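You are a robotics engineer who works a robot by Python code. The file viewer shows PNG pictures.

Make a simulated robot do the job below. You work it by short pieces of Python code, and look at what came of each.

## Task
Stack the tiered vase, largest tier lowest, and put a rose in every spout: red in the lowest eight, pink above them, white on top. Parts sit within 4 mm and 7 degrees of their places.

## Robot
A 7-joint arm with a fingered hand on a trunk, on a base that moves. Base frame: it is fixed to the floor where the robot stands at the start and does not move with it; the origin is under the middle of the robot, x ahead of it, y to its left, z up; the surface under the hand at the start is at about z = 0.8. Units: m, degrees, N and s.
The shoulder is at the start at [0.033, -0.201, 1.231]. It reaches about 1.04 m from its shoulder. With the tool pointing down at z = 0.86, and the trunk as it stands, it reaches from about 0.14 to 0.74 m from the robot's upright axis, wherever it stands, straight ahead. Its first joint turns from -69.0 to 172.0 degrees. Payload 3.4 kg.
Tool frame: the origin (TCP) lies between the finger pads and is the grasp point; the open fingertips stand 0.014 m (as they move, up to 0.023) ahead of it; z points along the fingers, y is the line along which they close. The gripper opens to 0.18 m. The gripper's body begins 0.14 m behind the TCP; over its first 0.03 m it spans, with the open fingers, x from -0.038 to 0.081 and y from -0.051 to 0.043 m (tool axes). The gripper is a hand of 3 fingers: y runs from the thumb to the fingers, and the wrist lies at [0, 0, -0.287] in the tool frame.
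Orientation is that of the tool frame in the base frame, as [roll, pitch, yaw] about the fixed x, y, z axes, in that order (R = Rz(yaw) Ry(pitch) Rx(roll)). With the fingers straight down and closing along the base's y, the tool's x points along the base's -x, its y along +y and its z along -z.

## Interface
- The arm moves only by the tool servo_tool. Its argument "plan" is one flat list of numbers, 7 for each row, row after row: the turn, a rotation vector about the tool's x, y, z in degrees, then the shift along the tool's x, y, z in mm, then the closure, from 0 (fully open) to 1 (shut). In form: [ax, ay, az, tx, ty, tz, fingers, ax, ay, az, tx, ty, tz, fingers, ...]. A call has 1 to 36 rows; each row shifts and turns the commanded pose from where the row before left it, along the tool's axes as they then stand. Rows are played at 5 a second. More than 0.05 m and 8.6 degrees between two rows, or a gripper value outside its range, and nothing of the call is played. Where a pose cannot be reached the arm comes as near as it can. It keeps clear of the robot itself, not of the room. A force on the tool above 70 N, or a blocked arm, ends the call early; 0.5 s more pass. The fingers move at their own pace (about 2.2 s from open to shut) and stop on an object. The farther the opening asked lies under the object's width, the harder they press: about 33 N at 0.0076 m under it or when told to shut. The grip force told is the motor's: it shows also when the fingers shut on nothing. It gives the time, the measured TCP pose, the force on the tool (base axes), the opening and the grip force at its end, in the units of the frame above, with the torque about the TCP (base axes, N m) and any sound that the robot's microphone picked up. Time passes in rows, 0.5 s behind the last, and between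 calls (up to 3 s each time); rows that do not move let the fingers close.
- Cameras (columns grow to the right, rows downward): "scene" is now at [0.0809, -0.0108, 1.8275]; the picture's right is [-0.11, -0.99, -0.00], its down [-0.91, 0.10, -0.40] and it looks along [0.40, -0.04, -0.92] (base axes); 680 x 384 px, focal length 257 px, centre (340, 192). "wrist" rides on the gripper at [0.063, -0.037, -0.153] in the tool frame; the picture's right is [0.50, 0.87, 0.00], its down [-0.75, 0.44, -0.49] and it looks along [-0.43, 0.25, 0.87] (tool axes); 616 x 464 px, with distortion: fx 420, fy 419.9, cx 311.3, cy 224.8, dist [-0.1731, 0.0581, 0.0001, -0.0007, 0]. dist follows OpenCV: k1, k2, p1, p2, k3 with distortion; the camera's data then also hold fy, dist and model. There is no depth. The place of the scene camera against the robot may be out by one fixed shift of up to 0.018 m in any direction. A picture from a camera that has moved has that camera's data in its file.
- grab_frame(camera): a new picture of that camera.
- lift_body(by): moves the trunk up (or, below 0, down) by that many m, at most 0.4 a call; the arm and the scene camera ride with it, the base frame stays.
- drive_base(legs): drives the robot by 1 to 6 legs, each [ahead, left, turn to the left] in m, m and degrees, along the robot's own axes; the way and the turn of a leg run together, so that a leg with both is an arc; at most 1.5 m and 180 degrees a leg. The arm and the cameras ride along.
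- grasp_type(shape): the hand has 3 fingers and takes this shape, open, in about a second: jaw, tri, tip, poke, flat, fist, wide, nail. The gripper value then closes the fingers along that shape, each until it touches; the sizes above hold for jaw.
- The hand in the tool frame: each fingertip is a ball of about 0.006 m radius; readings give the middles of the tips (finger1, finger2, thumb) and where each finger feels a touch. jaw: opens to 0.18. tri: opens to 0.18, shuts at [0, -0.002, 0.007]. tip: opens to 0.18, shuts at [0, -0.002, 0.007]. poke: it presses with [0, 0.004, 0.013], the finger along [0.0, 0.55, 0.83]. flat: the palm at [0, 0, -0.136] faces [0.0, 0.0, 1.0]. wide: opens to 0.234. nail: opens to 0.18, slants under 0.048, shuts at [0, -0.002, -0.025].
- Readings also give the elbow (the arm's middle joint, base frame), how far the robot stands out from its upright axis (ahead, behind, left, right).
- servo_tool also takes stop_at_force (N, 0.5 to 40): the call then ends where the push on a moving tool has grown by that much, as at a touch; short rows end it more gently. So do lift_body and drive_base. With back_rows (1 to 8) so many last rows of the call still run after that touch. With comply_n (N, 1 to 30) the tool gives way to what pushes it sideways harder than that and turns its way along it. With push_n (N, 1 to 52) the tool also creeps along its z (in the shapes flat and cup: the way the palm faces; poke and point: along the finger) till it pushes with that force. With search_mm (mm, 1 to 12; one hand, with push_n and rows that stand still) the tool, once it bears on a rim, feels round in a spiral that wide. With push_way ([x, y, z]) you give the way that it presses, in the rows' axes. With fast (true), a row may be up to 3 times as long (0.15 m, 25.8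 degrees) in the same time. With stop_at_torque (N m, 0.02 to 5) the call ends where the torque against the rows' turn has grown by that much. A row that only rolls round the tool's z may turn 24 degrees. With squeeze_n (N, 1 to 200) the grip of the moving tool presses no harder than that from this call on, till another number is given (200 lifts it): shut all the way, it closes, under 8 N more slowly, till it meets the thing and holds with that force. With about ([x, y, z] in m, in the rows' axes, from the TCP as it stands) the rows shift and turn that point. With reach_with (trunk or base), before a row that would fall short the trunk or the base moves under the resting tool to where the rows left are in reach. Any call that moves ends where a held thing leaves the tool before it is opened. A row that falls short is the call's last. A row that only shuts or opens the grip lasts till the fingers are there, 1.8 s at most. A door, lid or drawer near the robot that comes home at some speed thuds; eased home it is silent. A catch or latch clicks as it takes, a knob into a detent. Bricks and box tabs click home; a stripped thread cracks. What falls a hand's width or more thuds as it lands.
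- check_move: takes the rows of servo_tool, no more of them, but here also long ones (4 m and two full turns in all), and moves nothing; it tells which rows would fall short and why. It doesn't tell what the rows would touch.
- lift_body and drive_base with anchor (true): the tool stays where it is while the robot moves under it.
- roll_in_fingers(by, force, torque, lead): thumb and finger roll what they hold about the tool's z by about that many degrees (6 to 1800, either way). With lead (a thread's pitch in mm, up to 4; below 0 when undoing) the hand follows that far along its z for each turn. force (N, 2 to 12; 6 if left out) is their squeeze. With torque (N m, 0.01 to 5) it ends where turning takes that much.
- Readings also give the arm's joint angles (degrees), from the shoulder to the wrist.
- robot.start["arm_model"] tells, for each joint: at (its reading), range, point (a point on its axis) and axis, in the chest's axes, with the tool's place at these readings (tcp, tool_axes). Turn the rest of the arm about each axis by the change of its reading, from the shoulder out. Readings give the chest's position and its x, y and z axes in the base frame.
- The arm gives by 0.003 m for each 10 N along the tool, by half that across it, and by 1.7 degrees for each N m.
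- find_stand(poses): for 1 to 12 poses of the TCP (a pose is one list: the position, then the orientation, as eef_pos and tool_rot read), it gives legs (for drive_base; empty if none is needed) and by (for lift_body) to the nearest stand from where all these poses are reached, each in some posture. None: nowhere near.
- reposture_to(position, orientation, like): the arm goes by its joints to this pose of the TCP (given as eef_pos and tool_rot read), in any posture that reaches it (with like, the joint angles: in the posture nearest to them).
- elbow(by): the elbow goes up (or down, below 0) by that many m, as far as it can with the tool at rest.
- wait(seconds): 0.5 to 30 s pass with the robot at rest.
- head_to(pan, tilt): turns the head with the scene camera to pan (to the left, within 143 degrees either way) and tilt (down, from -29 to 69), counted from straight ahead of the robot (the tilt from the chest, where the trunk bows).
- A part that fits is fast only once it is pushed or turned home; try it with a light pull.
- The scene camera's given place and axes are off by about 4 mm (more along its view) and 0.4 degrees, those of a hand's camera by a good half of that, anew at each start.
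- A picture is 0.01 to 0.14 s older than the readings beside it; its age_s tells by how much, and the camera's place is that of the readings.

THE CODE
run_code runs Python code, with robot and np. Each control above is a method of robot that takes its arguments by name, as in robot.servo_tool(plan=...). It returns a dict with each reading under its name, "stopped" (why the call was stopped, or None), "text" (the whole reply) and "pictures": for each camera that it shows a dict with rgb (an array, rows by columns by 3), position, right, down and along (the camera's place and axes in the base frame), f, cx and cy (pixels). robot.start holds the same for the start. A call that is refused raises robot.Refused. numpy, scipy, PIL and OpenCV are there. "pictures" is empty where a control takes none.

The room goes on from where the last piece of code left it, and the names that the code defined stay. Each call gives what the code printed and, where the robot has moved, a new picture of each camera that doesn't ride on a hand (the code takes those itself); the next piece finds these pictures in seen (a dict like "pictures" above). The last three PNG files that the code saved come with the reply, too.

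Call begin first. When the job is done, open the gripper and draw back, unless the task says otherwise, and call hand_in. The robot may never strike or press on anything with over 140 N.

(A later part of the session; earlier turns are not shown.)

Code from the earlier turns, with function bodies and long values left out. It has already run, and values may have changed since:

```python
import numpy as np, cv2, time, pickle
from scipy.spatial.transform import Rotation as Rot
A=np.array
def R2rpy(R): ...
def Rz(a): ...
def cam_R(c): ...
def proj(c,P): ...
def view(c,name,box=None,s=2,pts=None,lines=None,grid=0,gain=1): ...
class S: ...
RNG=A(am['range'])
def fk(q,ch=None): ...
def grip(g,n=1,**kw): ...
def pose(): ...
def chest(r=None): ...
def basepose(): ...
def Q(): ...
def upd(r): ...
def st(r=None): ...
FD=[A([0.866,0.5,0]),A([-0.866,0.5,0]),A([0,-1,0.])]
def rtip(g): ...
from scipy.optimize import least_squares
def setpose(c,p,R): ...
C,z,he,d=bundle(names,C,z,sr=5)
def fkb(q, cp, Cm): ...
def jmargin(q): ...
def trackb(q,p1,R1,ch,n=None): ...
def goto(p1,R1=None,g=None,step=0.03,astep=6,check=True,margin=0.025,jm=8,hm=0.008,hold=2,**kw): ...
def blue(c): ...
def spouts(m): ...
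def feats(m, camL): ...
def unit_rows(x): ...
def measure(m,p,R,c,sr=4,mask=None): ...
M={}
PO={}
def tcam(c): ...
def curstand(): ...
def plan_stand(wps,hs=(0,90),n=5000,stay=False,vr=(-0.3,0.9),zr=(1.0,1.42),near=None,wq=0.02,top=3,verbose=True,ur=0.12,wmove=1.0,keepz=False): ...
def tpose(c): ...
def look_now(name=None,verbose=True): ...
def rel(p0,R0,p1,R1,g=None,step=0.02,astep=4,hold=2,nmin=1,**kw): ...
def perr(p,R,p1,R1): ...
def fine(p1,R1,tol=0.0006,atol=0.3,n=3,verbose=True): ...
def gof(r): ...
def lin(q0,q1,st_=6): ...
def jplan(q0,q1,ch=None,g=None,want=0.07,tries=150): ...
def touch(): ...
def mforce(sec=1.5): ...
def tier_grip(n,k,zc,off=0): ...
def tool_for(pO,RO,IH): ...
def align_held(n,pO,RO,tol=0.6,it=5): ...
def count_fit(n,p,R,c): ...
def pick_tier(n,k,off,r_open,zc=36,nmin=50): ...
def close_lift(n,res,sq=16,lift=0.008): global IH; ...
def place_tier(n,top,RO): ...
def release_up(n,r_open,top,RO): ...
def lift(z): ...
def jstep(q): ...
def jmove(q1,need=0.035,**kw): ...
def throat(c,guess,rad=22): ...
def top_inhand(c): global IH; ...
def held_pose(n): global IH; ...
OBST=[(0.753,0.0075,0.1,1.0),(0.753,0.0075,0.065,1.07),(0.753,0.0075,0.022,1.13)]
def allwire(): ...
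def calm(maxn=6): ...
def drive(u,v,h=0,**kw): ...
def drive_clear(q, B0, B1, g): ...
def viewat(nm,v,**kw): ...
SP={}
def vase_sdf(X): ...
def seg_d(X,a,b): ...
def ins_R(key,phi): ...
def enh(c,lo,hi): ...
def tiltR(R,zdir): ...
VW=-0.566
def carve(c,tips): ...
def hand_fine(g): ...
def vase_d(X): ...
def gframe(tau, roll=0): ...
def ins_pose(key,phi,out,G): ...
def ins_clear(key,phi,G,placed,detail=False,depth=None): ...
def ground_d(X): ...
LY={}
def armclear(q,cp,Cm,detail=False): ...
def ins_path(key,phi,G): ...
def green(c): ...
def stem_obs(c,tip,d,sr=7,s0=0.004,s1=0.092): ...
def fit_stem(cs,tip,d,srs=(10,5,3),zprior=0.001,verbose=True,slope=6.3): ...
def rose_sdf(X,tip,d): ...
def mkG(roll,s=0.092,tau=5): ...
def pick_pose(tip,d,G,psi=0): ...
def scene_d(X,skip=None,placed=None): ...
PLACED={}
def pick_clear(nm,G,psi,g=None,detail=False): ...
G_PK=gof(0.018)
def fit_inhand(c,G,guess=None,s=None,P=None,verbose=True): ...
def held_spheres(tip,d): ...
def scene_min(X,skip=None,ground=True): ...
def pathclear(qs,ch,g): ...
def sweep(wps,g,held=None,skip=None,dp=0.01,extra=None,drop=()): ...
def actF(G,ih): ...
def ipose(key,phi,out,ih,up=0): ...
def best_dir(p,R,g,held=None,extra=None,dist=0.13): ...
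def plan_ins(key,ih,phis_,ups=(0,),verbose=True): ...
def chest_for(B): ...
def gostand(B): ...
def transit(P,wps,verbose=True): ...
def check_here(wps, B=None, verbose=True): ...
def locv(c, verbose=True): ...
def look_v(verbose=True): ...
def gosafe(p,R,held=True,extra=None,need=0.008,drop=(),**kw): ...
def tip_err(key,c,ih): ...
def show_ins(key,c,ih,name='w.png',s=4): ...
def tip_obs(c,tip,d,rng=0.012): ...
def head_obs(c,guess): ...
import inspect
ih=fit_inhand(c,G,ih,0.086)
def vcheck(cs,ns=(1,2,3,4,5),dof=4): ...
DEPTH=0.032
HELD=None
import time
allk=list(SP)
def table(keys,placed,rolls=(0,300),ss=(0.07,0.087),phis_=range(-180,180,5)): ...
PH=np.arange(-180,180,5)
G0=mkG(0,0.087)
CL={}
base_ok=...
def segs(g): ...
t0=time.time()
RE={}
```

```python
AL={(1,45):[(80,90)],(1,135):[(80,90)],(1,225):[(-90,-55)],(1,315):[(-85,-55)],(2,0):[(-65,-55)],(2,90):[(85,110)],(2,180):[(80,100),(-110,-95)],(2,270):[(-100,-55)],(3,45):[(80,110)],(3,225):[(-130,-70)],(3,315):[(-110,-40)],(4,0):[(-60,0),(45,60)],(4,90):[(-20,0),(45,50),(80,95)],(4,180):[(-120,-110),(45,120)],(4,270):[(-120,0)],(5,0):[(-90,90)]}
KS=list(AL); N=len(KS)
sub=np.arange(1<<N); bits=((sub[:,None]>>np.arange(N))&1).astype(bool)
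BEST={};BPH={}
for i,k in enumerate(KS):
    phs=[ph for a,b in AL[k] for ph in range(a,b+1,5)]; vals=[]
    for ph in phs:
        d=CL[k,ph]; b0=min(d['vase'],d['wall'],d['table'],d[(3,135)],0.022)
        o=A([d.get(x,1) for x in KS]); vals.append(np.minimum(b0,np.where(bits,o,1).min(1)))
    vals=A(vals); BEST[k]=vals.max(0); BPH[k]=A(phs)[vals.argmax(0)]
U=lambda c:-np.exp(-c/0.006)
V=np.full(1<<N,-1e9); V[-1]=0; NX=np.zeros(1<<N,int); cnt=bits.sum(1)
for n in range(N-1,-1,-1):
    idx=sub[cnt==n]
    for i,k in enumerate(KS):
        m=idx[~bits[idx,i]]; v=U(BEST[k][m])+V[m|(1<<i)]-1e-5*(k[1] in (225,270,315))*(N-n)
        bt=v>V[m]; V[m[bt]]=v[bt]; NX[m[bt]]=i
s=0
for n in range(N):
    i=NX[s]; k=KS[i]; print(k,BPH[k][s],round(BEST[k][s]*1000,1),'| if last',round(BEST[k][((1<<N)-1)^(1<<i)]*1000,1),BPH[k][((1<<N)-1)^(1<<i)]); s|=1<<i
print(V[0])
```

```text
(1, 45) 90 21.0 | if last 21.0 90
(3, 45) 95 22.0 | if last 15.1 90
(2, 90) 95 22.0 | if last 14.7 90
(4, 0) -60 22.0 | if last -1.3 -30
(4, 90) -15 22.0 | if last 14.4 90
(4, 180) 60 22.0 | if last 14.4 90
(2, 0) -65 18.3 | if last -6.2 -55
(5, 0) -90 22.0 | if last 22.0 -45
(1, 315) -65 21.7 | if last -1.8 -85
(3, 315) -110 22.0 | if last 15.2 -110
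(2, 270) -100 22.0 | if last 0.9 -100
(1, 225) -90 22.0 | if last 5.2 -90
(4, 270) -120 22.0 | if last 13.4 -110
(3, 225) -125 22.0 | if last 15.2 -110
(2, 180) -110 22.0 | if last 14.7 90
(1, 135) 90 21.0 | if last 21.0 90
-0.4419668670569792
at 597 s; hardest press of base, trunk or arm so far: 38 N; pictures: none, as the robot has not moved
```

```python
for k in KS:
    for ph in [ph for a,b in AL[k] for ph in range(a,b+1,5)]:
        if k in [(4,0),(2,0),(1,315),(2,270),(1,225),(3,315),(3,225),(4,270)] and ph%10==0 or (k==(2,0)):
            d=CL[k,ph]; print(k,ph,{x:int(v*1000) for x,v in d.items() if v<0.016})
for nm in LY:
    t,d=LY[nm]; print(nm,(t*1000).round(0),round(np.degrees(np.arctan2(d[1],d[0]))),[(psi,)+pick_clear(nm,G0,psi) for psi in (-20,0,20)])
```

```text
(1, 225) -90 {(2, 180): 5}
(1, 225) -80 {(2, 180): -6}
(1, 225) -70 {(2, 180): -16}
(1, 225) -60 {(1, 135): 6, (2, 180): -10}
(1, 315) -80 {(2, 270): -6}
(1, 315) -70 {(2, 270): -16}
(1, 315) -60 {(1, 225): 6, (2, 270): -10}
(2, 0) -65 {(1, 315): 4, (2, 270): 5, (3, 315): -12}
(2, 0) -60 {'vase': 15, (1, 315): 11, (2, 270): -1, (3, 315): -7}
(2, 0) -55 {'vase': 8, (2, 270): -6, (3, 315): -4, (4, 0): 12}
(2, 270) -100 {(1, 225): 0, (3, 225): 14}
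(2, 270) -90 {(1, 225): -17, (3, 225): 0}
(2, 270) -80 {(1, 225): -16, (3, 225): -8}
(2, 270) -70 {(1, 225): -2, (2, 180): 15, (3, 225): -14}
(2, 270) -60 {'vase': 15, (1, 225): 11, (2, 180): -1, (3, 225): -7}
(3, 225) -130 {(2, 180): 4}
(3, 225) -120 {(2, 180): 7}
(3, 225) -110 {(2, 180): 15}
(3, 225) -100 {(2, 180): 0, (4, 180): 12}
(3, 225) -90 {(2, 180): -16, (4, 180): 0}
(3, 225) -80 {'vase': 14, (2, 180): -19, (4, 180): -9}
(3, 225) -70 {'vase': 14, (2, 180): -4, (3, 135): 11, (4, 180): -11}
(3, 315) -110 {(2, 270): 15}
(3, 315) -100 {(2, 270): 0, (4, 270): 12}
(3, 315) -90 {(2, 270): -16, (4, 270): 0}
(3, 315) -80 {'vase': 14, (2, 270): -19, (4, 270): -9}
(3, 315) -70 {'vase': 14, (2, 270): -4, (3, 225): 11, (4, 270): -11}
(3, 315) -60 {'vase': 15, (2, 270): 7, (3, 225): -5, (4, 270): -3}
(3, 315) -50 {(3, 225): -10, (4, 270): 0}
(3, 315) -40 {'vase': 12, (3, 225): -5, (4, 270): -18}
(4, 0) -60 {(3, 315): 3, (4, 270): -6}
(4, 0) -50 {(3, 315): 15, (4, 270): -11}
(4, 0) -40 {(4, 270): -14, (5, 0): 10}
(4, 0) -30 {(4, 270): 5, (5, 0): -1}
(4, 0) -20 {(5, 0): -8}
(4, 0) -10 {(5, 0): -24}
(4, 0) 0 {'vase': 11, (5, 0): -37}
(4, 0) 50 {'vase': 15, (3, 45): 6, (4, 90): -10}
(4, 0) 60 {(3, 45): 3, (4, 90): -16}
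(4, 270) -120 {(3, 225): 8}
(4, 270) -110 {(3, 225): 13}
(4, 270) -100 {(3, 225): -2}
(4, 270) -90 {(3, 225): -17}
(4, 270) -80 {(3, 225): -20}
(4, 270) -70 {(3, 225): -7, (4, 180): 9}
(4, 270) -60 {(3, 225): 3, (4, 180): -6}
(4, 270) -50 {(3, 225): 15, (4, 180): -11}
(4, 270) -40 {(4, 180): -14, (5, 0): 10}
(4, 270) -30 {(4, 180): 5, (5, 0): -1}
(4, 270) -20 {(5, 0): -8}
(4, 270) -10 {(5, 0): -24}
(4, 270) 0 {'vase': 11, (5, 0): -37}
R1 [ 798. -196.  802.] 140 [(-20, -14.0, 'R2'), (0, -14.0, 'R2'), (20, -15.7, 'vase')]
R2 [838. -96. 802.] -149 [(-20, -13.4, 'R3'), (0, -12.7, 'R3'), (20, -25.4, 'vase')]
R3 [ 912. -172.  802.] 171 [(-20, 2.1, 'head'), (0, 2.1, 'head'), (20, 2.1, 'head')]
R4 [ 829. -391.  802.] 95 [(-20, 2.1, 'head'), (0, 2.1, 'head'), (20, -51.4, 'back')]
R5 [ 737. -405.  802.] 78 [(-20, -2.4, 'R6'), (0, -8.1, 'R6'), (20, -15.7, 'R6')]
R6 [ 693. -463.  802.] 51 [(-20, -4.7, 'R5'), (0, -0.3, 'R5'), (20, 2.1, 'head')]
R7 [ 616. -426.  802.] 68 [(-20, -8.2, 'rack'), (0, -7.7, 'rack'), (20, -6.1, 'P4')]
R8 [ 444. -423.  802.] 102 [(-20, -9.8, 'W'), (0, -6.9, 'rack'), (20, -8.0, 'rack')]
P2 [ 605. -129.  802.] 173 [(-20, -8.2, 'rack'), (0, -7.7, 'rack'), (20, 2.1, 'head')]
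P3 [ 799. -202.  802.] -165 [(-20, 2.1, 'head'), (0, 2.1, 'head'), (20, 2.1, 'head')]
P4 [ 644. -469.  802.] 70 [(-20, -8.2, 'rack'), (0, 2.1, 'head'), (20, 2.1, 'head')]
P5 [ 873. -413.  802.] 83 [(-20, 2.1, 'head'), (0, 2.1, 'head'), (20, -112.3, 'back')]
P6 [ 921. -466.  802.] 165 [(-20, -62.2, 'right'), (0, 2.1, 'head'), (20, 2.1, 'head')]
P7 [ 637. -552.  802.] 19 [(-20, 2.1, 'head'), (0, -28.8, 'right'), (20, -145.3, 'right')]
P8 [ 357. -423.  802.] -51 [(-20, -8.2, 'rack'), (0, 0.5, 'W'), (20, -66.5, 'right')]
W [ 428. -480.  802.] 112 [(-20, 2.1, 'head'), (0, 2.1, 'head'), (20, -4.1, 'rack')]
at 597 s; hardest press of base, trunk or arm so far: 38 N; pictures: none, as the robot has not moved
```

```python
src=r'''
def setSP():
    for n in (1,2,3,4,5):
        p,R=PO[n]; mo,dd=spouts(M[n])
        for m_,d_ in zip(mo@R.T+p,dd@R.T):
            k=(5,0) if n==5 else (n,int(round(np.degrees(np.arctan2(d_[1],d_[0]))/45)*45)%360)
            assert k in SP,k
            SP[k]=(m_,d_)
def look_t(verbose=True,keep=True):
    # camera pose together with each tier's turn and shift
    c0=look_now(verbose=False); R0=cam_R(c0); gran=c0.get('nloc',0)>=40; cur=c0; sp_,sr_=(0.45,0.8) if gran else (1.0,2.0); blue(c0)
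    P0={n:PO[n] for n in PO}; Pn=dict(P0); x=np.zeros(21)
    for sr in (5,3,2):
        Ls={};O={}
        for n in (1,2,3,4,5):
            p,R=Pn[n]; o=measure(M[n],p,R,cur,sr)
            if len(o):
                L=feats(M[n],R.T@(cur['position']-p))[0][o[:,0].astype(int)]; Pw=L@R.T+p
                V=unit_rows(cur['position']-Pw); ray_=Pw[:,None]+V[:,None]*np.arange(0.008,0.2,0.003)[None,:,None]
                ok=vase_d(ray_).min(1)>-0.0015
                for k in PLACED: ok&=rose_sdf(ray_,SP[k][0]-SP[k][1]*DEPTH,SP[k][1]).min(1)>0.001
                if ok.any(): Ls[n]=L[ok]; O[n]=o[ok]
        ns=[len(O.get(n,())) for n in (1,2,3,4,5)]
        if sum(ns)<25:
            cur=dict(c0); cur['nv']=sum(ns); S.c=cur
            if verbose: print(' look_t few',ns)
            return cur
        def mk(x): return setpose(c0,c0['position']+x[:3]*1e-3,Rot.from_rotvec(x[3:6]*1e-3).as_matrix()@R0)
        def po(x): return {n:(P0[n][0]+A([x[3+3*n],x[4+3*n],0])*1e-3,Rz(x[5+3*n])@P0[n][1]) for n in P0}
        def f(x):
            cc=mk(x); pp=po(x); t=x[6:].reshape(5,3)
            return np.r_[np.concatenate([((proj(cc,Ls[n]@pp[n][1].T+pp[n][0])-O[n][:,1:3])*O[n][:,3:]).sum(1)/0.8 for n in O]),x[:3]/sp_,x[3:6]/sr_,(t/[0.25,0.25,0.9]).ravel()]
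        sol=least_squares(f,x,loss='cauchy',f_scale=max(1.5,sr/1.5)); x=sol.x; cur=mk(x); Pn=po(x)
    cur['nv']=sum(ns); S.c=cur
    if keep:
        for n in Pn: PO[n]=(Pn[n][0]*0.7+0.3*PO0[n][0],Pn[n][1])
        setSP()
    if verbose: print(' look_t',ns,'gran',c0.get('nloc'),'d',x[:3].round(1),np.degrees(x[3:6]*1e-3).round(2),'yaw',[round(float(R2rpy(Pn[n][1])[2]),1) for n in Pn],'res',np.median(np.abs(sol.fun[:-21])*0.8).round(2))
    return cur
def pick_plan(nm,G,psis=range(-30,31,5),verbose=True):
    res=[]
    for psi in psis:
        d=pick_clear(nm,G,psi,detail=True); d.pop('head'); tb=d.pop('table'); k=min(d,key=d.get); res.append((min(d[k],0.012)-abs(psi)*2e-4+min(tb,0)*2,psi,d[k],k,tb))
    _,psi,c,k,tb=max(res); p,R=pick_pose(*LY[nm],G,psi); wps=[(p-R[:,2]*0.12,R),(p,R)]
    if verbose: print(nm,'psi',psi,'clear',round(c*1000,1),k,'table',round(tb*1000,1),'hover sweep',sweep([wps[0],(p-R[:,2]*0.04,R)],G_PK,skip=nm))
    return psi,wps
def goto_work(wps,**kw):
    P=plan_stand(wps,hs=(0,),keepz=True,near=Q(),top=1,**kw)
    if P is None or P['jm']<15 or P['cl']<0.03: print('poor stand'); return None
    S.P=P
    if not transit(P,wps): return None
    jm,cl=check_here(wps,P['B'])
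    if jm<9 or cl<0.025: print('poor posture'); return None
    if not gostand(P['B']): return None
    r=gosafe(*wps[0],need=0.015)
    if r is not None: calm()
    return r
'''
PO0={n:(PO[n][0].copy(),PO[n][1].copy()) for n in PO}
exec(src); open('lib2.py','w').write(src)
c=look_t(); c=look_t()
ORDER=[('R3',(2,0)),('R2',(1,45)),('R1',(2,90)),('P3',(4,0)),('P2',(3,45)),('P5',(4,90)),('R4',(1,315)),('P4',(3,315)),('R6',(2,270)),('R5',(1,225)),('P6',(4,270)),('P7',(3,225)),('W',(5,0)),('R7',(2,180)),('R8',(1,135)),('P8',(4,180))]
G=mkG(0,0.087); nm='R3'; psi,wps=pick_plan(nm,G)
P=plan_stand(wps,hs=(0,),keepz=True,near=Q())
print(OBST)
```

```text
look_t [42, 68, 55, 65, 0] gran 105 d [0.1 0.  0.6] [ 0.    0.02 -0.01] yaw [-0.1, 1.1, 1.6, 2.2, 0.1] res 0.19
 look_t [43, 69, 53, 65, 0] gran 106 d [0.  0.  0.6] [0.   0.02 0.  ] yaw [-0.2, 1.2, 1.6, 2.2, 0.1] res 0.21
R3 psi 0 clear 14.9 R2 table 11.3 hover sweep (0.04172406205534935, 'vase')
[(0.753, 0.0075, 0.1, 1.0), (0.753, 0.0075, 0.065, 1.07), (0.753, 0.0075, 0.022, 1.13)]
at 597 s; hardest press of base, trunk or arm so far: 38 N; pictures: none, as the robot has not moved
```

```python
print(curstand())
for n_,_k in ORDER:
    LYs=dict(LY)
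    for m_,_ in ORDER[:[o[0] for o in ORDER].index(n_)]: LY.pop(m_)
    psi_,w=pick_plan(n_,G); LY.clear(); LY.update(LYs)
    out=[]
    for hs,kz in (((0,),True),((0,),False),((30,),True),((60,),True),((90,),True)):
        P=plan_stand(w,hs=hs,n=1500,keepz=kz,verbose=False,wmove=0.2); out.append('-' if P is None else '%d/%d z%.2f'%(P['jm'],P['cl']*1000,P['B'][3]))
    print('    ',out)
```

```text
[-0.0417  0.3234  0.5     1.4087]
R3 psi 0 clear 14.9 R2 table 11.3 hover sweep (0.04172406205534935, 'vase')
     ['-', '24/45 z1.16', '32/45 z1.41', '38/45 z1.41', '42/45 z1.41']
R2 psi 0 clear -0.3 R1 table 11.0 hover sweep (0.026132116556167602, 'vase')
     ['32/15 z1.41', '32/15 z1.41', '34/15 z1.41', '33/15 z1.41', '32/15 z1.41']
R1 psi 0 clear 19.1 vase table 10.9 hover sweep (0.0239091836810112, 'vase')
     ['33/17 z1.41', '34/18 z1.41', '35/18 z1.41', '43/18 z1.41', '32/18 z1.41']
P3 psi 0 clear 22.5 R5 table 11.3 hover sweep (0.042783776560275606, 'R5')
     ['36/88 z1.41', '34/88 z1.41', '33/88 z1.41', '35/88 z1.41', '35/71 z1.41']
P2 psi 30 clear 12.0 rack table 5.1 hover sweep (0.033758828913207646, 'table')
     ['32/66 z1.41', '35/64 z1.41', '47/66 z1.41', '33/66 z1.41', '29/66 z1.41']
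P5 psi -5 clear 23.2 R4 table 10.2 hover sweep (0.039282052068449654, 'back')
     ['-', '30/24 z1.21', '-', '32/36 z1.41', '33/36 z1.41']
R4 psi 0 clear 15.9 R5 table 11.2 hover sweep (0.036890081989994335, 'R5')
     ['-', '34/71 z1.30', '38/71 z1.41', '33/71 z1.41', '34/71 z1.41']
P4 psi 5 clear 12.3 R7 table 10.4 hover sweep (0.03642212139956954, 'rack')
     ['42/90 z1.41', '40/90 z1.41', '32/90 z1.41', '35/77 z1.41', '32/90 z1.41']
R6 psi 20 clear 4.1 R5 table 7.1 hover sweep (0.009972647116054445, 'right')
     ['-', '-', '-', '-', '-']
R5 psi 0 clear 33.2 R7 table 11.3 hover sweep (0.0452492416721963, 'table')
     ['34/75 z1.41', '43/110 z1.41', '39/133 z1.41', '36/139 z1.41', '32/84 z1.41']
P6 psi 0 clear 48.0 back table 11.6 hover sweep (0.04554614746524261, 'table')
     ['-', '11/38 z1.13', '-', '31/46 z1.41', '38/40 z1.41']
P7 psi -25 clear 14.6 right table 5.3 hover sweep (0.0303645484178064, 'right')
     ['33/82 z1.41', '34/82 z1.41', '34/82 z1.41', '35/82 z1.41', '32/82 z1.41']
W psi 0 clear 14.7 rack table 11.6 hover sweep (0.03347731714151721, 'rack')
     ['35/91 z1.41', '44/91 z1.41', '38/84 z1.41', '34/91 z1.41', '35/69 z1.41']
R7 psi 30 clear 5.8 rack table 4.9 hover sweep (0.033608763757532474, 'table')
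     ['-', '9/26 z1.22', '17/50 z1.41', '23/54 z1.41', '36/50 z1.41']
R8 psi -15 clear 1.4 rack table 7.5 hover sweep (0.02115268148947861, 'rack')
     ['55/134 z1.41', '53/134 z1.41', '33/112 z1.41', '32/117 z1.41', '29/100 z1.41']
P8 psi 0 clear 6.2 rack table 10.6 hover sweep (0.006702042360680345, 'right')
     ['48/12 z1.41', '51/12 z1.41', '31/12 z1.41', '30/10 z1.41', '12/12 z1.41']
at 597 s; hardest press of base, trunk or arm so far: 38 N; pictures: none, as the robot has not moved
```

```python
src=r'''
def vmin(h):
    h=np.radians(h); return VW+0.035+0.107+0.17*(np.abs(np.cos(h))+np.abs(np.sin(h)))
def transit(P,wps,verbose=True,dry=False):
    B=P['B']; b=basepose(); q=P['q']; ch1=chest_for(B); pf,Rf,_,_=fk(q,ch1); opts=[]; q0=Q()
    turn=abs(B[2]-b[2])>3; h1=B[2] if turn else b[2]; Bt=[B[0],B[1],h1]
    same=lambda a,c:np.hypot(a[0]-c[0],a[1]-c[1])<0.012 and abs(a[2]-c[2])<1.5
    dc=lambda q,a,c:1 if same(a,c) else drive_clear(q,a,c,S.g)
    pts=[b[:2],B[:2],[B[0]-0.15,B[1]],[b[0]-0.12,b[1]],[-0.08,0.3],[-0.08,max(B[1],0.2)],[-0.08,0.5],[-0.18,0.35],[-0.18,0.55]]
    pts=[x for x in pts if x[1]>=0.14 and -0.22<=x[0]<=(-0.02 if turn else 1)]
    C0={i:dc(q0,b,[*x,b[2]]) for i,x in enumerate(pts)}
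    CT={i:dc(q0,[*x,b[2]],[*x,h1]) for i,x in enumerate(pts) if C0[i]>=0.04}
    for off in ([0,0,0],[-0.12,0,0.08],[0,0,0.14],[-0.16,0,0],[0,0.1,0.1]):
        qm=q if not any(off) else trackb(q,pf+A(off),Rf,ch1)[0][-1]
        if jmargin(qm)<15: continue
        if any(off) and sweep([(wps[0][0]+A(off),wps[0][1]),wps[0]],S.g,HELD,dp=0.02)[0]<0.03: continue
        for i,x in enumerate(pts):
            if C0[i]<0.04: continue
            for first in ((True,False) if turn else (False,)):
                Bm=[*x,h1 if first else b[2]]
                if first and CT[i]<0.04: continue
                chm=chest_for(Bm); ends=pathclear(A([q0,qm]),chm,S.g)
                if ends[1]<0.07 or ends[0]<0.04: continue
                c2=dc(qm,Bm,Bt)
                if c2<0.04: continue
                c1=pathclear(lin(q0,qm),chm,S.g)
                opts.append((min(c1.min(),0.09)+0.5*min(ends.min(),0.10)+0.3*min(c2,0.07)-0.008*(C0[i]<1)-0.008*(c2<1)-0.003*any(off),Bm,qm,off,c1.min(),first,c2))
    if not opts: print('no transit'); return False
    sc,Bm,qm,off,c1,first,c2=max(opts,key=lambda o:o[0])
    if verbose: print('transit via',np.round(Bm,2),off,qm.round(0),'direct clearance',round(c1,3),'turn first' if first else '','drive',round(c2,3))
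    if dry: return False
    if not gostand([Bm[0],Bm[1],b[2]]): return False
    if first and not gostand(Bm): return False
    if not jmove(qm,need=0.04,want=0.09): return False
    calm(); return True
def goto_work(wps,hs=(0,),dry=False,mincl=0.03,**kw):
    P=plan_stand(wps,hs=hs,keepz=True,near=Q(),top=1,**kw)
    if P is None or P['jm']<15 or P['cl']<mincl: print('poor stand'); return None
    S.P=P
    if not transit(P,wps,dry=dry): return None
    return arrive(P,wps,mincl)
def arrive(P,wps,mincl=0.03):
    jm,cl=check_here(wps,P['B'])
    if jm<9 or cl<mincl-0.005: print('poor posture'); return None
    if not gostand(P['B']): return None
    r=gosafe(*wps[0],need=0.015)
    if r is not None: calm()
    return r
'''
exec(src); open('lib2.py','a').write(src)
t0=time.time(); goto_work(wps,hs=(30,45,60),dry=True); print(time.time()-t0)
Gx=G0
for k,ph in [((2,0),-65),((1,45),88),((2,90),95),((4,0),-55),((3,45),95),((4,90),85),((1,315),-65),((3,315),-100),((2,270),-95),((1,225),-85),((4,270),-110),((3,225),-115),((5,0),-60),((2,180),90),((1,135),88),((4,180),90)]:
    w=[ins_pose(k,ph,0.05,G0),ins_pose(k,ph,-DEPTH,G0)]; out=[]
    for h in (0,30,60,90):
        P=plan_stand(w,hs=(h,),n=1200,keepz=True,verbose=False,wmove=0.2); out.append('-' if P is None else '%d/%d'%(P['jm'],P['cl']*1000))
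    print(k,ph,out)
```

```text
B [ 0.033  0.156 60.     1.409] q0 [ 27. 100. -99.  53. -22.  50.  82.] q1 [  23.   83. -109.   38.   -2.   46.   73.] jm 36 cl 0.046 jump 6 sc 41.2
no transit
2.146498918533325
(2, 0) -65 ['-', '35/50', '37/50', '32/50']
(1, 45) 88 ['32/61', '35/63', '37/63', '34/63']
(2, 90) 95 ['32/62', '34/68', '34/63', '31/65']
(4, 0) -55 ['34/94', '36/94', '35/62', '34/67']
(3, 45) 95 ['33/69', '33/95', '36/72', '34/122']
(4, 90) 85 ['41/70', '34/72', '33/85', '29/45']
(1, 315) -65 ['37/74', '42/74', '43/74', '30/62']
(3, 315) -100 ['34/95', '32/116', '37/82', '31/55']
(2, 270) -95 ['45/66', '40/66', '37/66', '17/44']
(1, 225) -85 ['34/71', '38/76', '33/76', '31/76']
(4, 270) -110 ['36/100', '49/89', '34/71', '14/60']
(3, 225) -115 ['44/74', '35/65', '35/57', '19/86']
(5, 0) -60 ['32/93', '36/121', '31/84', '24/62']
(2, 180) 90 ['32/86', '35/66', '32/86', '18/86']
(1, 135) 88 ['35/37', '45/37', '31/37', '28/37']
(4, 180) 90 ['34/116', '39/92', '28/136', '21/52']
at 597 s; hardest press of base, trunk or arm so far: 38 N; pictures: none, as the robot has not moved
```

```python
p,R=pose(); print(pathclear(Q()[None],chest(),S.g))
r=gosafe(p+A([-0.09,0.0,0.07]),R,need=0.02); st(); print(pathclear(Q()[None],chest(),S.g))
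goto_work(wps,hs=(60,),dry=True)
```

```text
[0.0509]
t 598.7 p [ 0.5009 -0.0178  1.1083] rpy [ 90.5 -51.9 134.5] F [-0.3  0.6 -0.4] w 0.0221 gf 0.1 J [52.5, 85.1, -102.7, 104.2, 48.2, 48.5, 66.0] elb [ 0.03  -0.254  1.362] base [-0.042  0.323  0.5  ] 
[0.1444]
B [ 0.033  0.174 60.     1.409] q0 [  28.   99. -102.   51.  -17.   50.   79.] q1 [  22.   82. -114.   36.    5.   48.   69.] jm 33 cl 0.046 jump 7 sc 41.4
transit via [-0.12  0.17 60.  ] [-0.12, 0, 0.08] [  28.  123. -101.   87.  -26.   39.   84.] direct clearance 0.04 turn first drive 0.042
at 599 s; hardest press of base, trunk or arm so far: 38 N; pictures: scene
```

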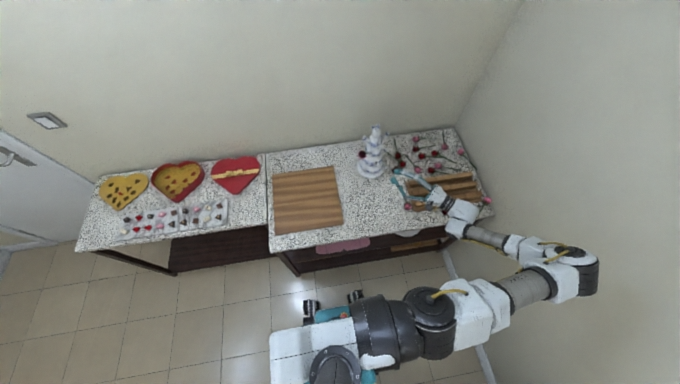

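```python
qm=A([28,123,-101,87,-26,39,84.]); chm=chest_for([-0.12,0.17,60]); L_=lin(Q(),qm)
print(pathclear(L_,chm,S.g).round(3)); print({k:v.min().round(3) for k,v in armclear(L_,*chm,detail=True).items()}); print(fkb(L_,*chm)[0][::4].round(2))
for B in ([-0.08,0.3,0.5],[-0.18,0.35,0.5],[-0.18,0.55,0.5]):
    print(B,drive_clear(Q(),basepose(),B,S.g),drive_clear(Q(),B,[B[0],B[1],60],S.g),pathclear(L_,chest_for(B),S.g).min(),pathclear(L_,chest_for([B[0],B[1],60]),S.g).min(),drive_clear(qm,B,[0.033,0.174,60],S.g))
```

```text
[0.088 0.064 0.048 0.043 0.049 0.055 0.048 0.048 0.048 0.048 0.048 0.066 0.099]
{'back': np.float64(0.324), 'right': np.float64(0.28), 'table': np.float64(0.226), 'lying': np.float64(0.263), 'o0': np.float64(0.113), 'o1': np.float64(0.089), 'o2': np.float64(0.104), 'self': np.float64(0.131)}
[[ 0.45  0.46  1.11]
 [ 0.48  0.31  1.03]
 [ 0.52  0.1   0.98]
 [ 0.56 -0.14  1.02]]
[-0.08, 0.3, 0.5] 0.14437947648534524 0.05182482457195041 0.028824502786649497 -0.01479567534597255 -0.00637789437743282
[-0.18, 0.35, 0.5] 0.14437947648534524 0.1443794764853452 0.0788245027866496 0.07564552992836288 0.007289931496160841
[-0.18, 0.55, 0.5] 0.1443794764853452 0.14437947648534513 0.13080583541927512 0.11445556029277486 -0.020336333118932758
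at 599 s; hardest press of base, trunk or arm so far: 38 N; pictures: none, as the robot has not moved
```

```python
src=r'''
OFFS=([0,0,0],[-0.12,0,0.08],[0,0,0.14],[-0.16,0,0],[-0.2,-0.08,0.06],[-0.25,0,0.1],[-0.15,-0.12,0.1],[-0.15,0.12,0.1],[-0.25,0.1,0.15],[-0.3,-0.05,0.0])
def transit(P,wps,verbose=True,dry=False):
    B=P['B']; b=basepose(); q=P['q']; ch1=chest_for(B); pf,Rf,_,_=fk(q,ch1); opts=[]; q0=Q()
    turn=abs(B[2]-b[2])>3; h1=B[2] if turn else b[2]; Bt=[B[0],B[1],h1]
    same=lambda a,c:np.hypot(a[0]-c[0],a[1]-c[1])<0.012 and abs(a[2]-c[2])<1.5
    dc=lambda q,a,c:1 if same(a,c) else drive_clear(q,a,c,S.g)
    pts=[b[:2],B[:2],[B[0]-0.15,B[1]],[b[0]-0.12,b[1]],[-0.08,0.3],[-0.08,max(B[1],0.2)],[-0.08,0.5],[-0.18,0.35],[-0.18,0.55],[-0.18,0.15]]
    pts=[x for x in pts if x[1]>=(0.14 if b[2]<30 else -0.05) and -0.22<=x[0]<=(-0.02 if turn else 1)]
    C0={i:dc(q0,b,[*x,b[2]]) for i,x in enumerate(pts)}
    CT={i:dc(q0,[*x,b[2]],[*x,h1]) for i,x in enumerate(pts) if C0[i]>=0.04}
    for off in OFFS:
        qm,e=(q,0) if not any(off) else (lambda r:(r[0][-1],r[1]))(trackb(q,pf+A(off),Rf,ch1))
        if jmargin(qm)<17 or e>0.002: continue
        if any(off) and sweep([(wps[0][0]+A(off),wps[0][1]),wps[0]],S.g,HELD,dp=0.02)[0]<0.025: continue
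        for i,x in enumerate(pts):
            if C0[i]<0.04: continue
            for first in ((True,False) if turn else (False,)):
                Bm=[*x,h1 if first else b[2]]
                if first and CT[i]<0.04: continue
                chm=chest_for(Bm); ends=pathclear(A([q0,qm]),chm,S.g)
                if ends[1]<0.07 or ends[0]<0.04: continue
                c2=dc(qm,Bm,Bt)
                if c2<0.04: continue
                c1=pathclear(lin(q0,qm),chm,S.g).min(); cd=min(c2,C0[i],CT[i] if first else 1)
                opts.append([0.5*min(ends.min(),0.10)+min(cd,0.08)-0.006*(C0[i]<1)-0.006*(c2<1)-0.003*any(off),Bm,qm,off,c1,first,cd,chm])
    if not opts: print('no transit'); return False
    opts.sort(key=lambda o:-(o[0]+0.6*min(o[4],0.09))); opts=opts[:4]
    for o in opts:
        if o[4]<0.09: o[4]=jplan(q0,o[2],o[7],want=0.09,tries=40)[1]-0.003
    sc,Bm,qm,off,c1,first,c2,_=max(opts,key=lambda o:o[0]+min(o[4],0.09))
    if verbose: print('transit via',np.round(Bm,2),off,qm.round(0),'clearance',round(c1,3),'turn first' if first else '','drive',round(c2,3))
    if dry: return False
    if not gostand([Bm[0],Bm[1],b[2]]): return False
    if first and not gostand(Bm): return False
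    if not jmove(qm,need=0.04,want=0.09): return False
    calm(); return True
'''
exec(src); open('lib2.py','a').write(src)
def umax(h):
    h=np.radians(h); return 0.364-0.107-0.17*(np.abs(np.cos(h))+np.abs(np.sin(h)))
t0=time.time(); goto_work(wps,hs=(60,),dry=True); print(time.time()-t0)
```

```text
B [ 0.025  0.141 60.     1.409] q0 [  34.   99. -100.   51.  -28.   52.   86.] q1 [  27.   82. -112.   37.   -4.   48.   75.] jm 35 cl 0.046 jump 7 sc 41.0
transit via [-0.04  0.32  0.5 ] [-0.3, -0.05, 0.0] [  40.  129. -125.  108.  -36.   16.   83.] clearance 0.12  drive 0.082
2.90346097946167
at 599 s; hardest press of base, trunk or arm so far: 38 N; pictures: none, as the robot has not moved
```

```python
r=goto_work(wps,hs=(60,)); st()
if r is not None:
    grip(G_PK,1); upd(robot.head_to(pan=-70,tilt=62))
    c=look_now('h'); fs=fit_stem([c],*LY[nm]); view(c,'w.png',s=2,lines=[A([LY[nm][0],LY[nm][0]+LY[nm][1]*0.1])])
```

```text
B [ 0.025  0.158 60.     1.409] q0 [  31.   98. -101.   49.  -23.   52.   82.] q1 [  24.   81. -112.   34.    1.   49.   72.] jm 32 cl 0.046 jump 7 sc 41.1
transit via [-0.04  0.32  0.5 ] [-0.3, -0.05, 0.0] [  41.  129. -128.  107.  -29.   15.   75.] clearance 0.117  drive 0.081
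from here: jm 18 cl 0.046 jump 9 [ 15.  82. -98.  33. -10.  50.  77.]
goto error [-0.0055  0.0047  0.0048] 0.40291062028361513
t 616.1 p [ 0.8243 -0.1512  0.9443] rpy [-179.7   -1.1  170.9] F [ 0.7  0.2 -0.3] w 0.0221 gf 0.1 J [21.2, 102.0, -94.9, 54.6, -22.6, 49.7, 84.1] elb [ 0.53  -0.122  1.448] base [ 0.02   0.163 60.6  ] 
loc n 170 d [-0.6  2.5 -1.1] [0.04 0.04 0.  ] res px 0.07
stem n [21] tips [False] tip [ 912.5 -170.5  802.5] az 172.1 slope 6.3 res 0.12 dia 4.7
at 618 s; hardest press of base, trunk or arm so far: 38 N; pictures: scene, w.png
```

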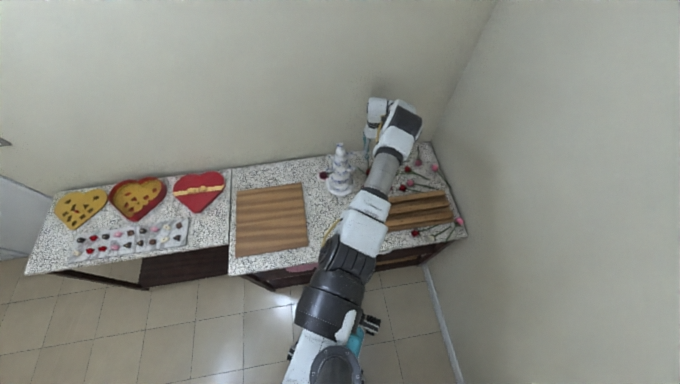

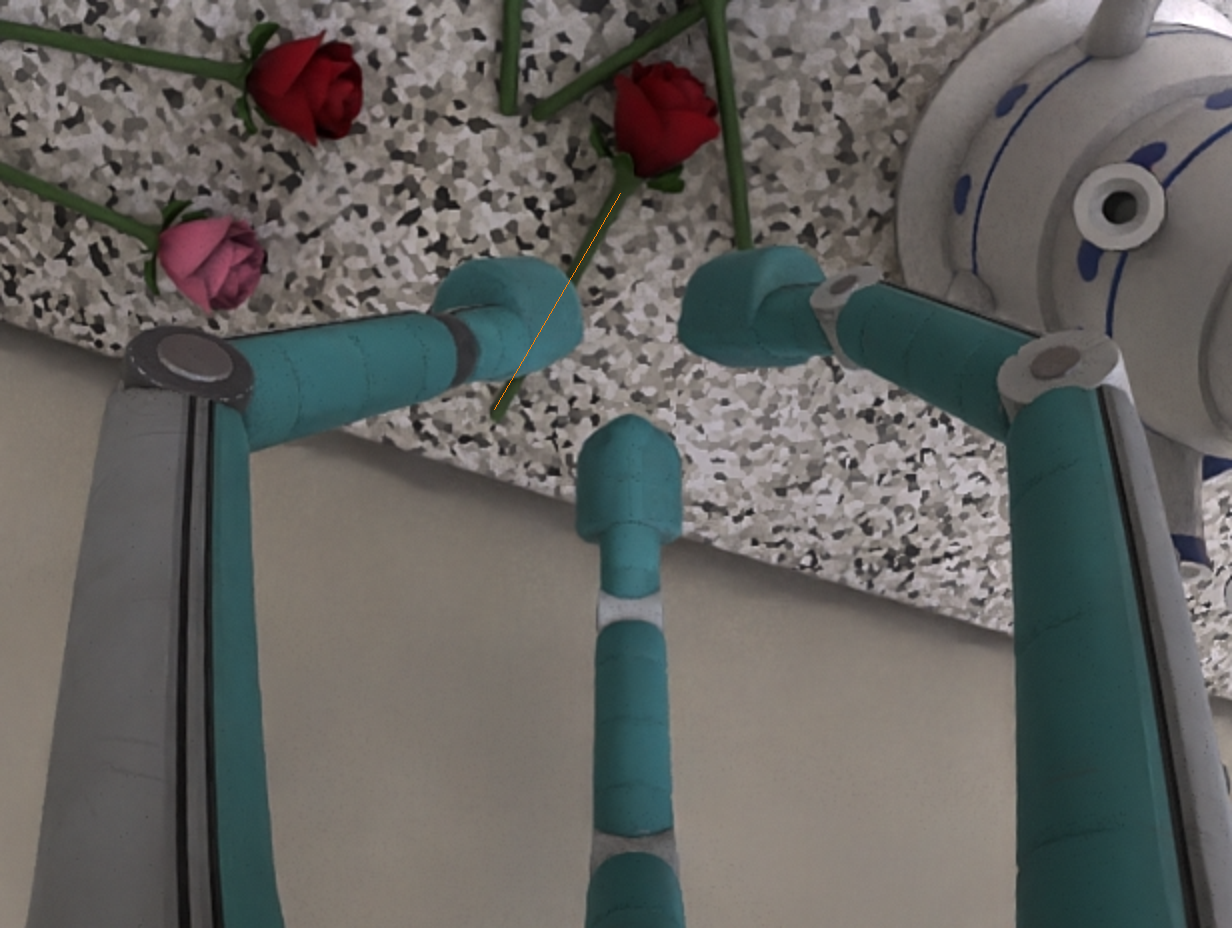

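```python
src=r'''
def refit(nm,cs,**kw):
    t0_,d0=LY[nm]; fs=fit_stem(cs,t0_,d0,**kw)
    if fs is None: return False
    t,d=fs
    if S.ntip==0: t=t+d*((t0_-t)@d); 
    sh=np.linalg.norm((t+d*0.087)-(t0_+d0*0.087)); an=np.degrees(np.arccos(min(1,d@d0)))
    print(nm,'shift %.1f mm, %.1f deg'%(sh*1000,an))
    if sh>0.008 or an>6 or S.nstem<12: print('refit rejected'); return False
    LY[nm]=(t,d); return True
def pick_low(nm,psi,h=0.035):
    p,R=pick_pose(*LY[nm],G,psi); c,k=sweep([pose(),(p-R[:,2]*h,R)],G_PK,skip=nm,drop=('table',))
    if c<0.005: print('NOT MOVED',c,k); return None
    r=goto(p-R[:,2]*h,R,G_PK,step=0.02,hm=-0.02,margin=0.012)
    if r is None: return None
    calm(); c=look_now('l'); refit(nm,[c,C['h']],srs=(8,5,3)); return c
def show_pick(nm,c,psi):
    p,R=pick_pose(*LY[nm],G,psi); t,d=LY[nm]; th=np.linspace(0,6.3,20)
    L=[A([t,t+d*0.1])]+[p+R@(e*rtip(G_PK)+A([0,0,0.007]))+0.0065*np.c_[np.cos(th),np.sin(th),0*th] for e in FD]
    view(c,'w.png',s=2,lines=L,gain=1.3)
'''
exec(src); open('lib2.py','a').write(src)
refit(nm,[C['h']]); c=pick_low(nm,psi); st(); show_pick(nm,c,psi)
```

```text
stem n [21] tips [False] tip [ 912.5 -170.5  802.5] az 172.1 slope 6.3 res 0.12 dia 4.7
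R3 shift 0.3 mm, 1.2 deg
loc n 127 d [-1.3 -0.4 -0.6] [-0.03 -0.07  0.06] res px 0.08
stem n [44, 21] tips [True, True] tip [ 915.6 -171.   802.3] az 172.0 slope 6.2 res 0.12 dia 4.8
R3 shift 3.4 mm, 0.1 deg
t 620.5 p [ 0.8297 -0.1574  0.8535] rpy [-179.8   -1.3  171.9] F [-0.9  0.1  0.8] w 0.0229 gf 0.1 J [18.1, 88.6, -101.7, 41.3, -9.3, 48.4, 75.5] elb [ 0.542 -0.1    1.367] base [ 0.02   0.163 60.6  ]
at 621 s; hardest press of base, trunk or arm so far: 38 N; pictures: scene, w.png
```

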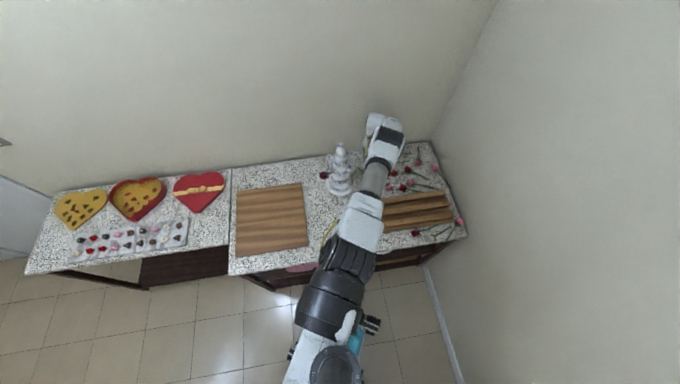

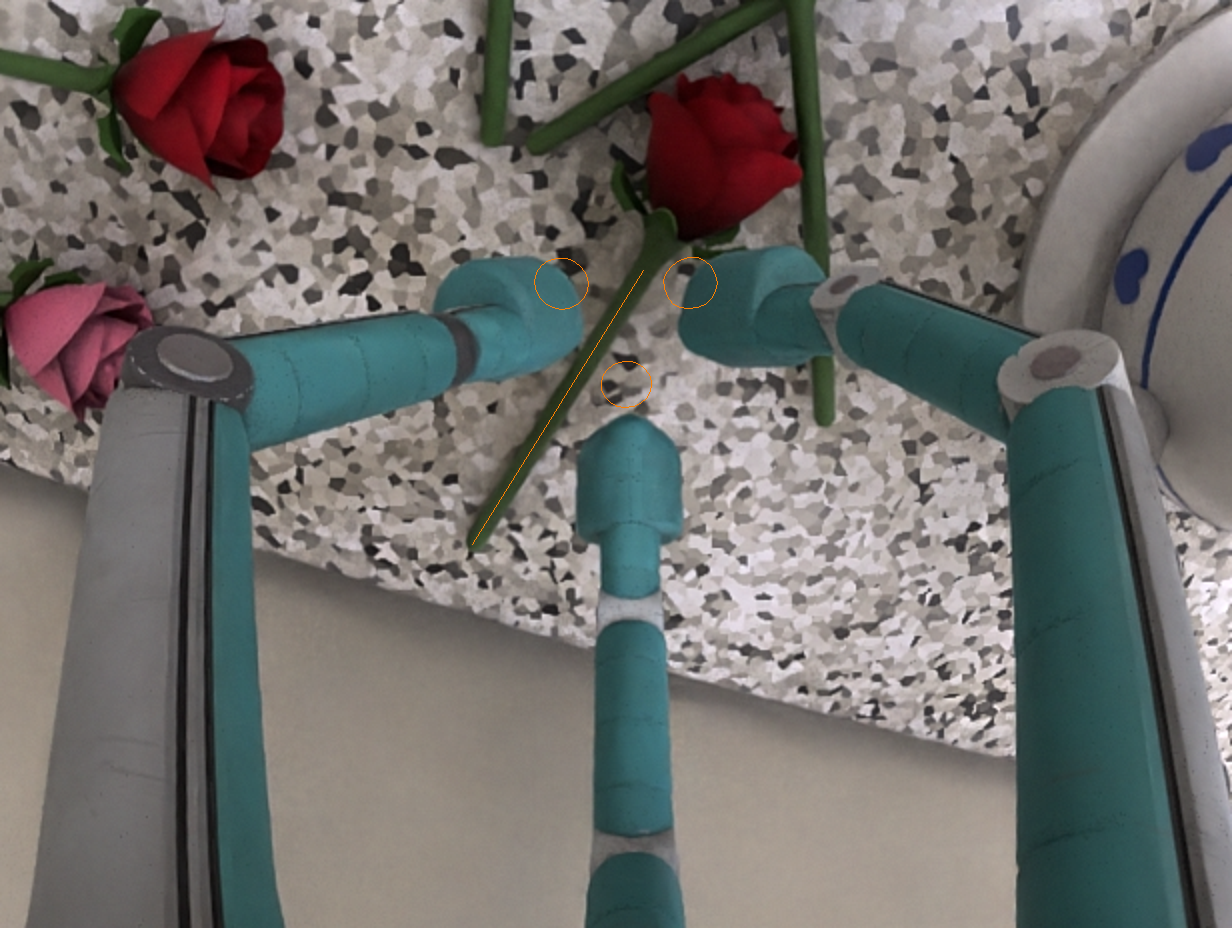

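```python
src=r'''
def pick_grab(nm,psi,lift_=0.04):
    global ih,HELD,SS
    p,R=pick_pose(*LY[nm],G,psi)
    c=fine(p-R[:,2]*0.022,R,tol=0.0009,atol=0.5,n=2,verbose=False); p0,R0=tpose(c)
    r=rel(p0,R0,p,R,step=0.004,stop_at_force=2.5)
    if r['stopped']: st(); return False
    c=look_now(verbose=False); p0,R0=tpose(c); e,a=perr(p0,R0,p,R); print('at stem',e,a)
    if np.linalg.norm(e)>1.3:
        rel(p0,R0,p,R,step=0.002,stop_at_force=2.5); c=look_now(verbose=False); p0,R0=tpose(c); e,a=perr(p0,R0,p,R); print('at stem',e,a)
    if np.linalg.norm(e)>3: return False
    t,d=LY[nm]; SS=float((p0+R0@G['P']-t)@d)
    grip(1.0,5,squeeze_n=5); grip(1.0,3,squeeze_n=10); print('w',S.r['gripper_width'],'gf',S.r['gripper_force'],touch(),'s',round(SS,4))
    p0,R0=pose(); r=rel(p0,R0,p0+A([0,0,lift_]),R0,step=0.005,stop_at_force=3)
    c=look_now(verbose=False); S.pk=c; ih=fit_inhand(c,G,None,SS); print(head_obs(c,(367,85)),'w',S.r['gripper_width'],touch())
    if ih is None: return False
    HELD=held_spheres(*ih); GONE[nm]=LY.pop(nm); return True
'''
GONE={}
exec(src); open('lib2.py','a').write(src)
print(pick_grab(nm,psi)); st(); view(S.pk,'w.png',s=2,gain=1.3)
```

```text
at stem [-0.9 -1.3  0.1] [-0.05 -0.18 -0.02]
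at stem [-0.1  0.5  0.2] [-0.02 -0.15  0.01]
w 0.0028 gf 9.9 {'touch': [None, None, [0.0003, -0.0048, 0.0036]]} s 0.0871
inhand n 31 tip False [-86.6   3.9  14.2] yaw -3.7 dtau -0.1 dx [ 0.   1.1 -0.2] tip px None
(array([370. ,  81.6]), 6474) w 0.0024 {'touch': [None, None, [-0.0002, -0.0045, 0.0023]]}
True
t 629.1 p [ 0.831  -0.1556  0.8589] rpy [179.9  -1.5 172.1] F [ 0.1 -0.3 -0.8] w 0.0024 gf 10.6 J [17.7, 89.1, -100.6, 41.6, -10.0, 48.9, 75.6] elb [ 0.545 -0.1    1.369] base [ 0.02   0.163 60.6  ]
at 629 s; hardest press of base, trunk or arm so far: 38 N; pictures: scene, w.png
```

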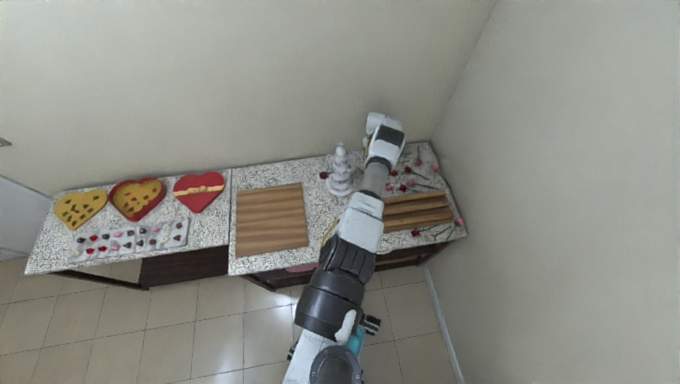

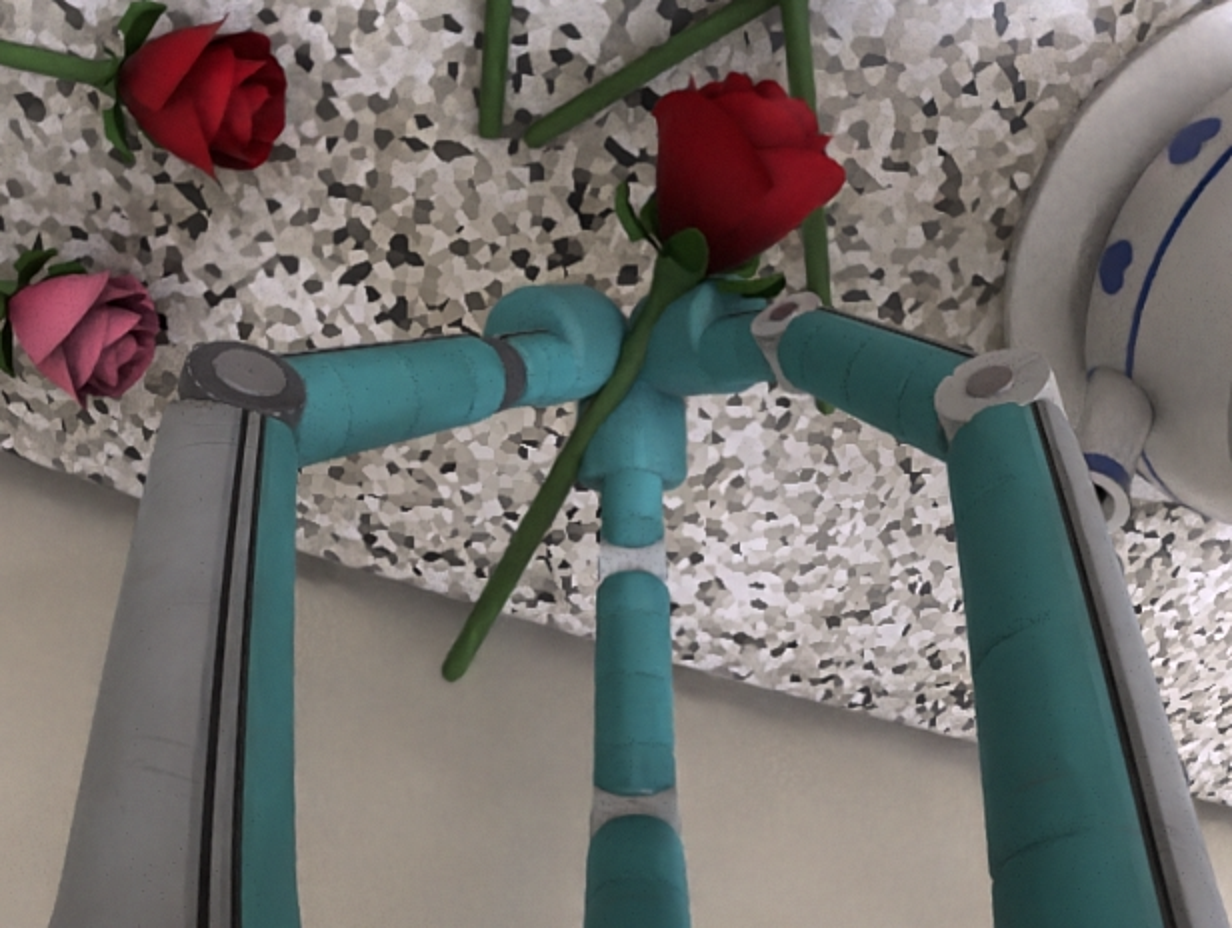

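```python
src=inspect.getsource(fit_inhand).replace("tp=tip_obs(t,tip,d,0.02 if it==1 else 0.008) if it else None","tp=tip_obs(t,tip,d,(0,0.035,0.012,0.008)[it]) if it else None")
exec(src); open('lib2.py','a').write(src)
ih=fit_inhand(S.pk,G,None,SS); HELD=held_spheres(*ih)
p,R=pose(); r=gosafe(p+A([-0.02,-0.03,0.09]),R,need=0.002); calm()
c=look_now(verbose=False); ih=fit_inhand(c,G,ih,SS); print(head_obs(c,(367,85)),S.r['gripper_width'],touch(),S.r['fingertips']); HELD=held_spheres(*ih)
t=tcam(c); o=stem_obs(t,*ih,3,s1=0.066); print('dia along stem',(o[:,5]*1000).round(2)[::3])
key=(2,0); IP=plan_ins(key,ih,range(-80,-49,5))
```

```text
inhand n 31 tip True [-86.1  -0.5  -6.1] yaw -0.7 dtau -13.5 dx [ 0.1  1.2 -0.2] tip px [225.  337.1]
inhand n 31 tip True [-85.9  -0.5  -7.3] yaw -0.8 dtau -14.3 dx [ 0.1  1.2 -0.2] tip px [224.8 338.7]
(array([369.9,  81.6]), 6423) 0.0024 {'touch': [None, None, [0.0009, -0.0052, 0.0025]]} [[0.0051, 0.0034, 0.006], [-0.0025, 0.0019, 0.0071], [0.0, -0.0067, 0.0064]]
dia along stem [4.99 5.   4.72 5.14 5.43 4.78 5.07 5.02 5.07 4.47 4.69]
[(-80, 0, 5, 'vase'), (-75, 0, 5, 'vase'), (-70, 0, 4, 'vase'), (-65, 0, 4, 'vase'), (-60, 0, 6, 'vase'), (-55, 0, 5, 'vase'), (-50, 0, -2, 'vase')]
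phi -60 up 0 clear 6.1 vase in (array([-0.4472, -0.8944,  0.    ]), 0.01591789399087429, 'vase', 0.04397810485959053) out (array([ 0.    , -0.4472,  0.8944]), 0.012747273842930795, 'vase', 0.0753876028060913)
at 631 s; hardest press of base, trunk or arm so far: 38 N; pictures: scene
```

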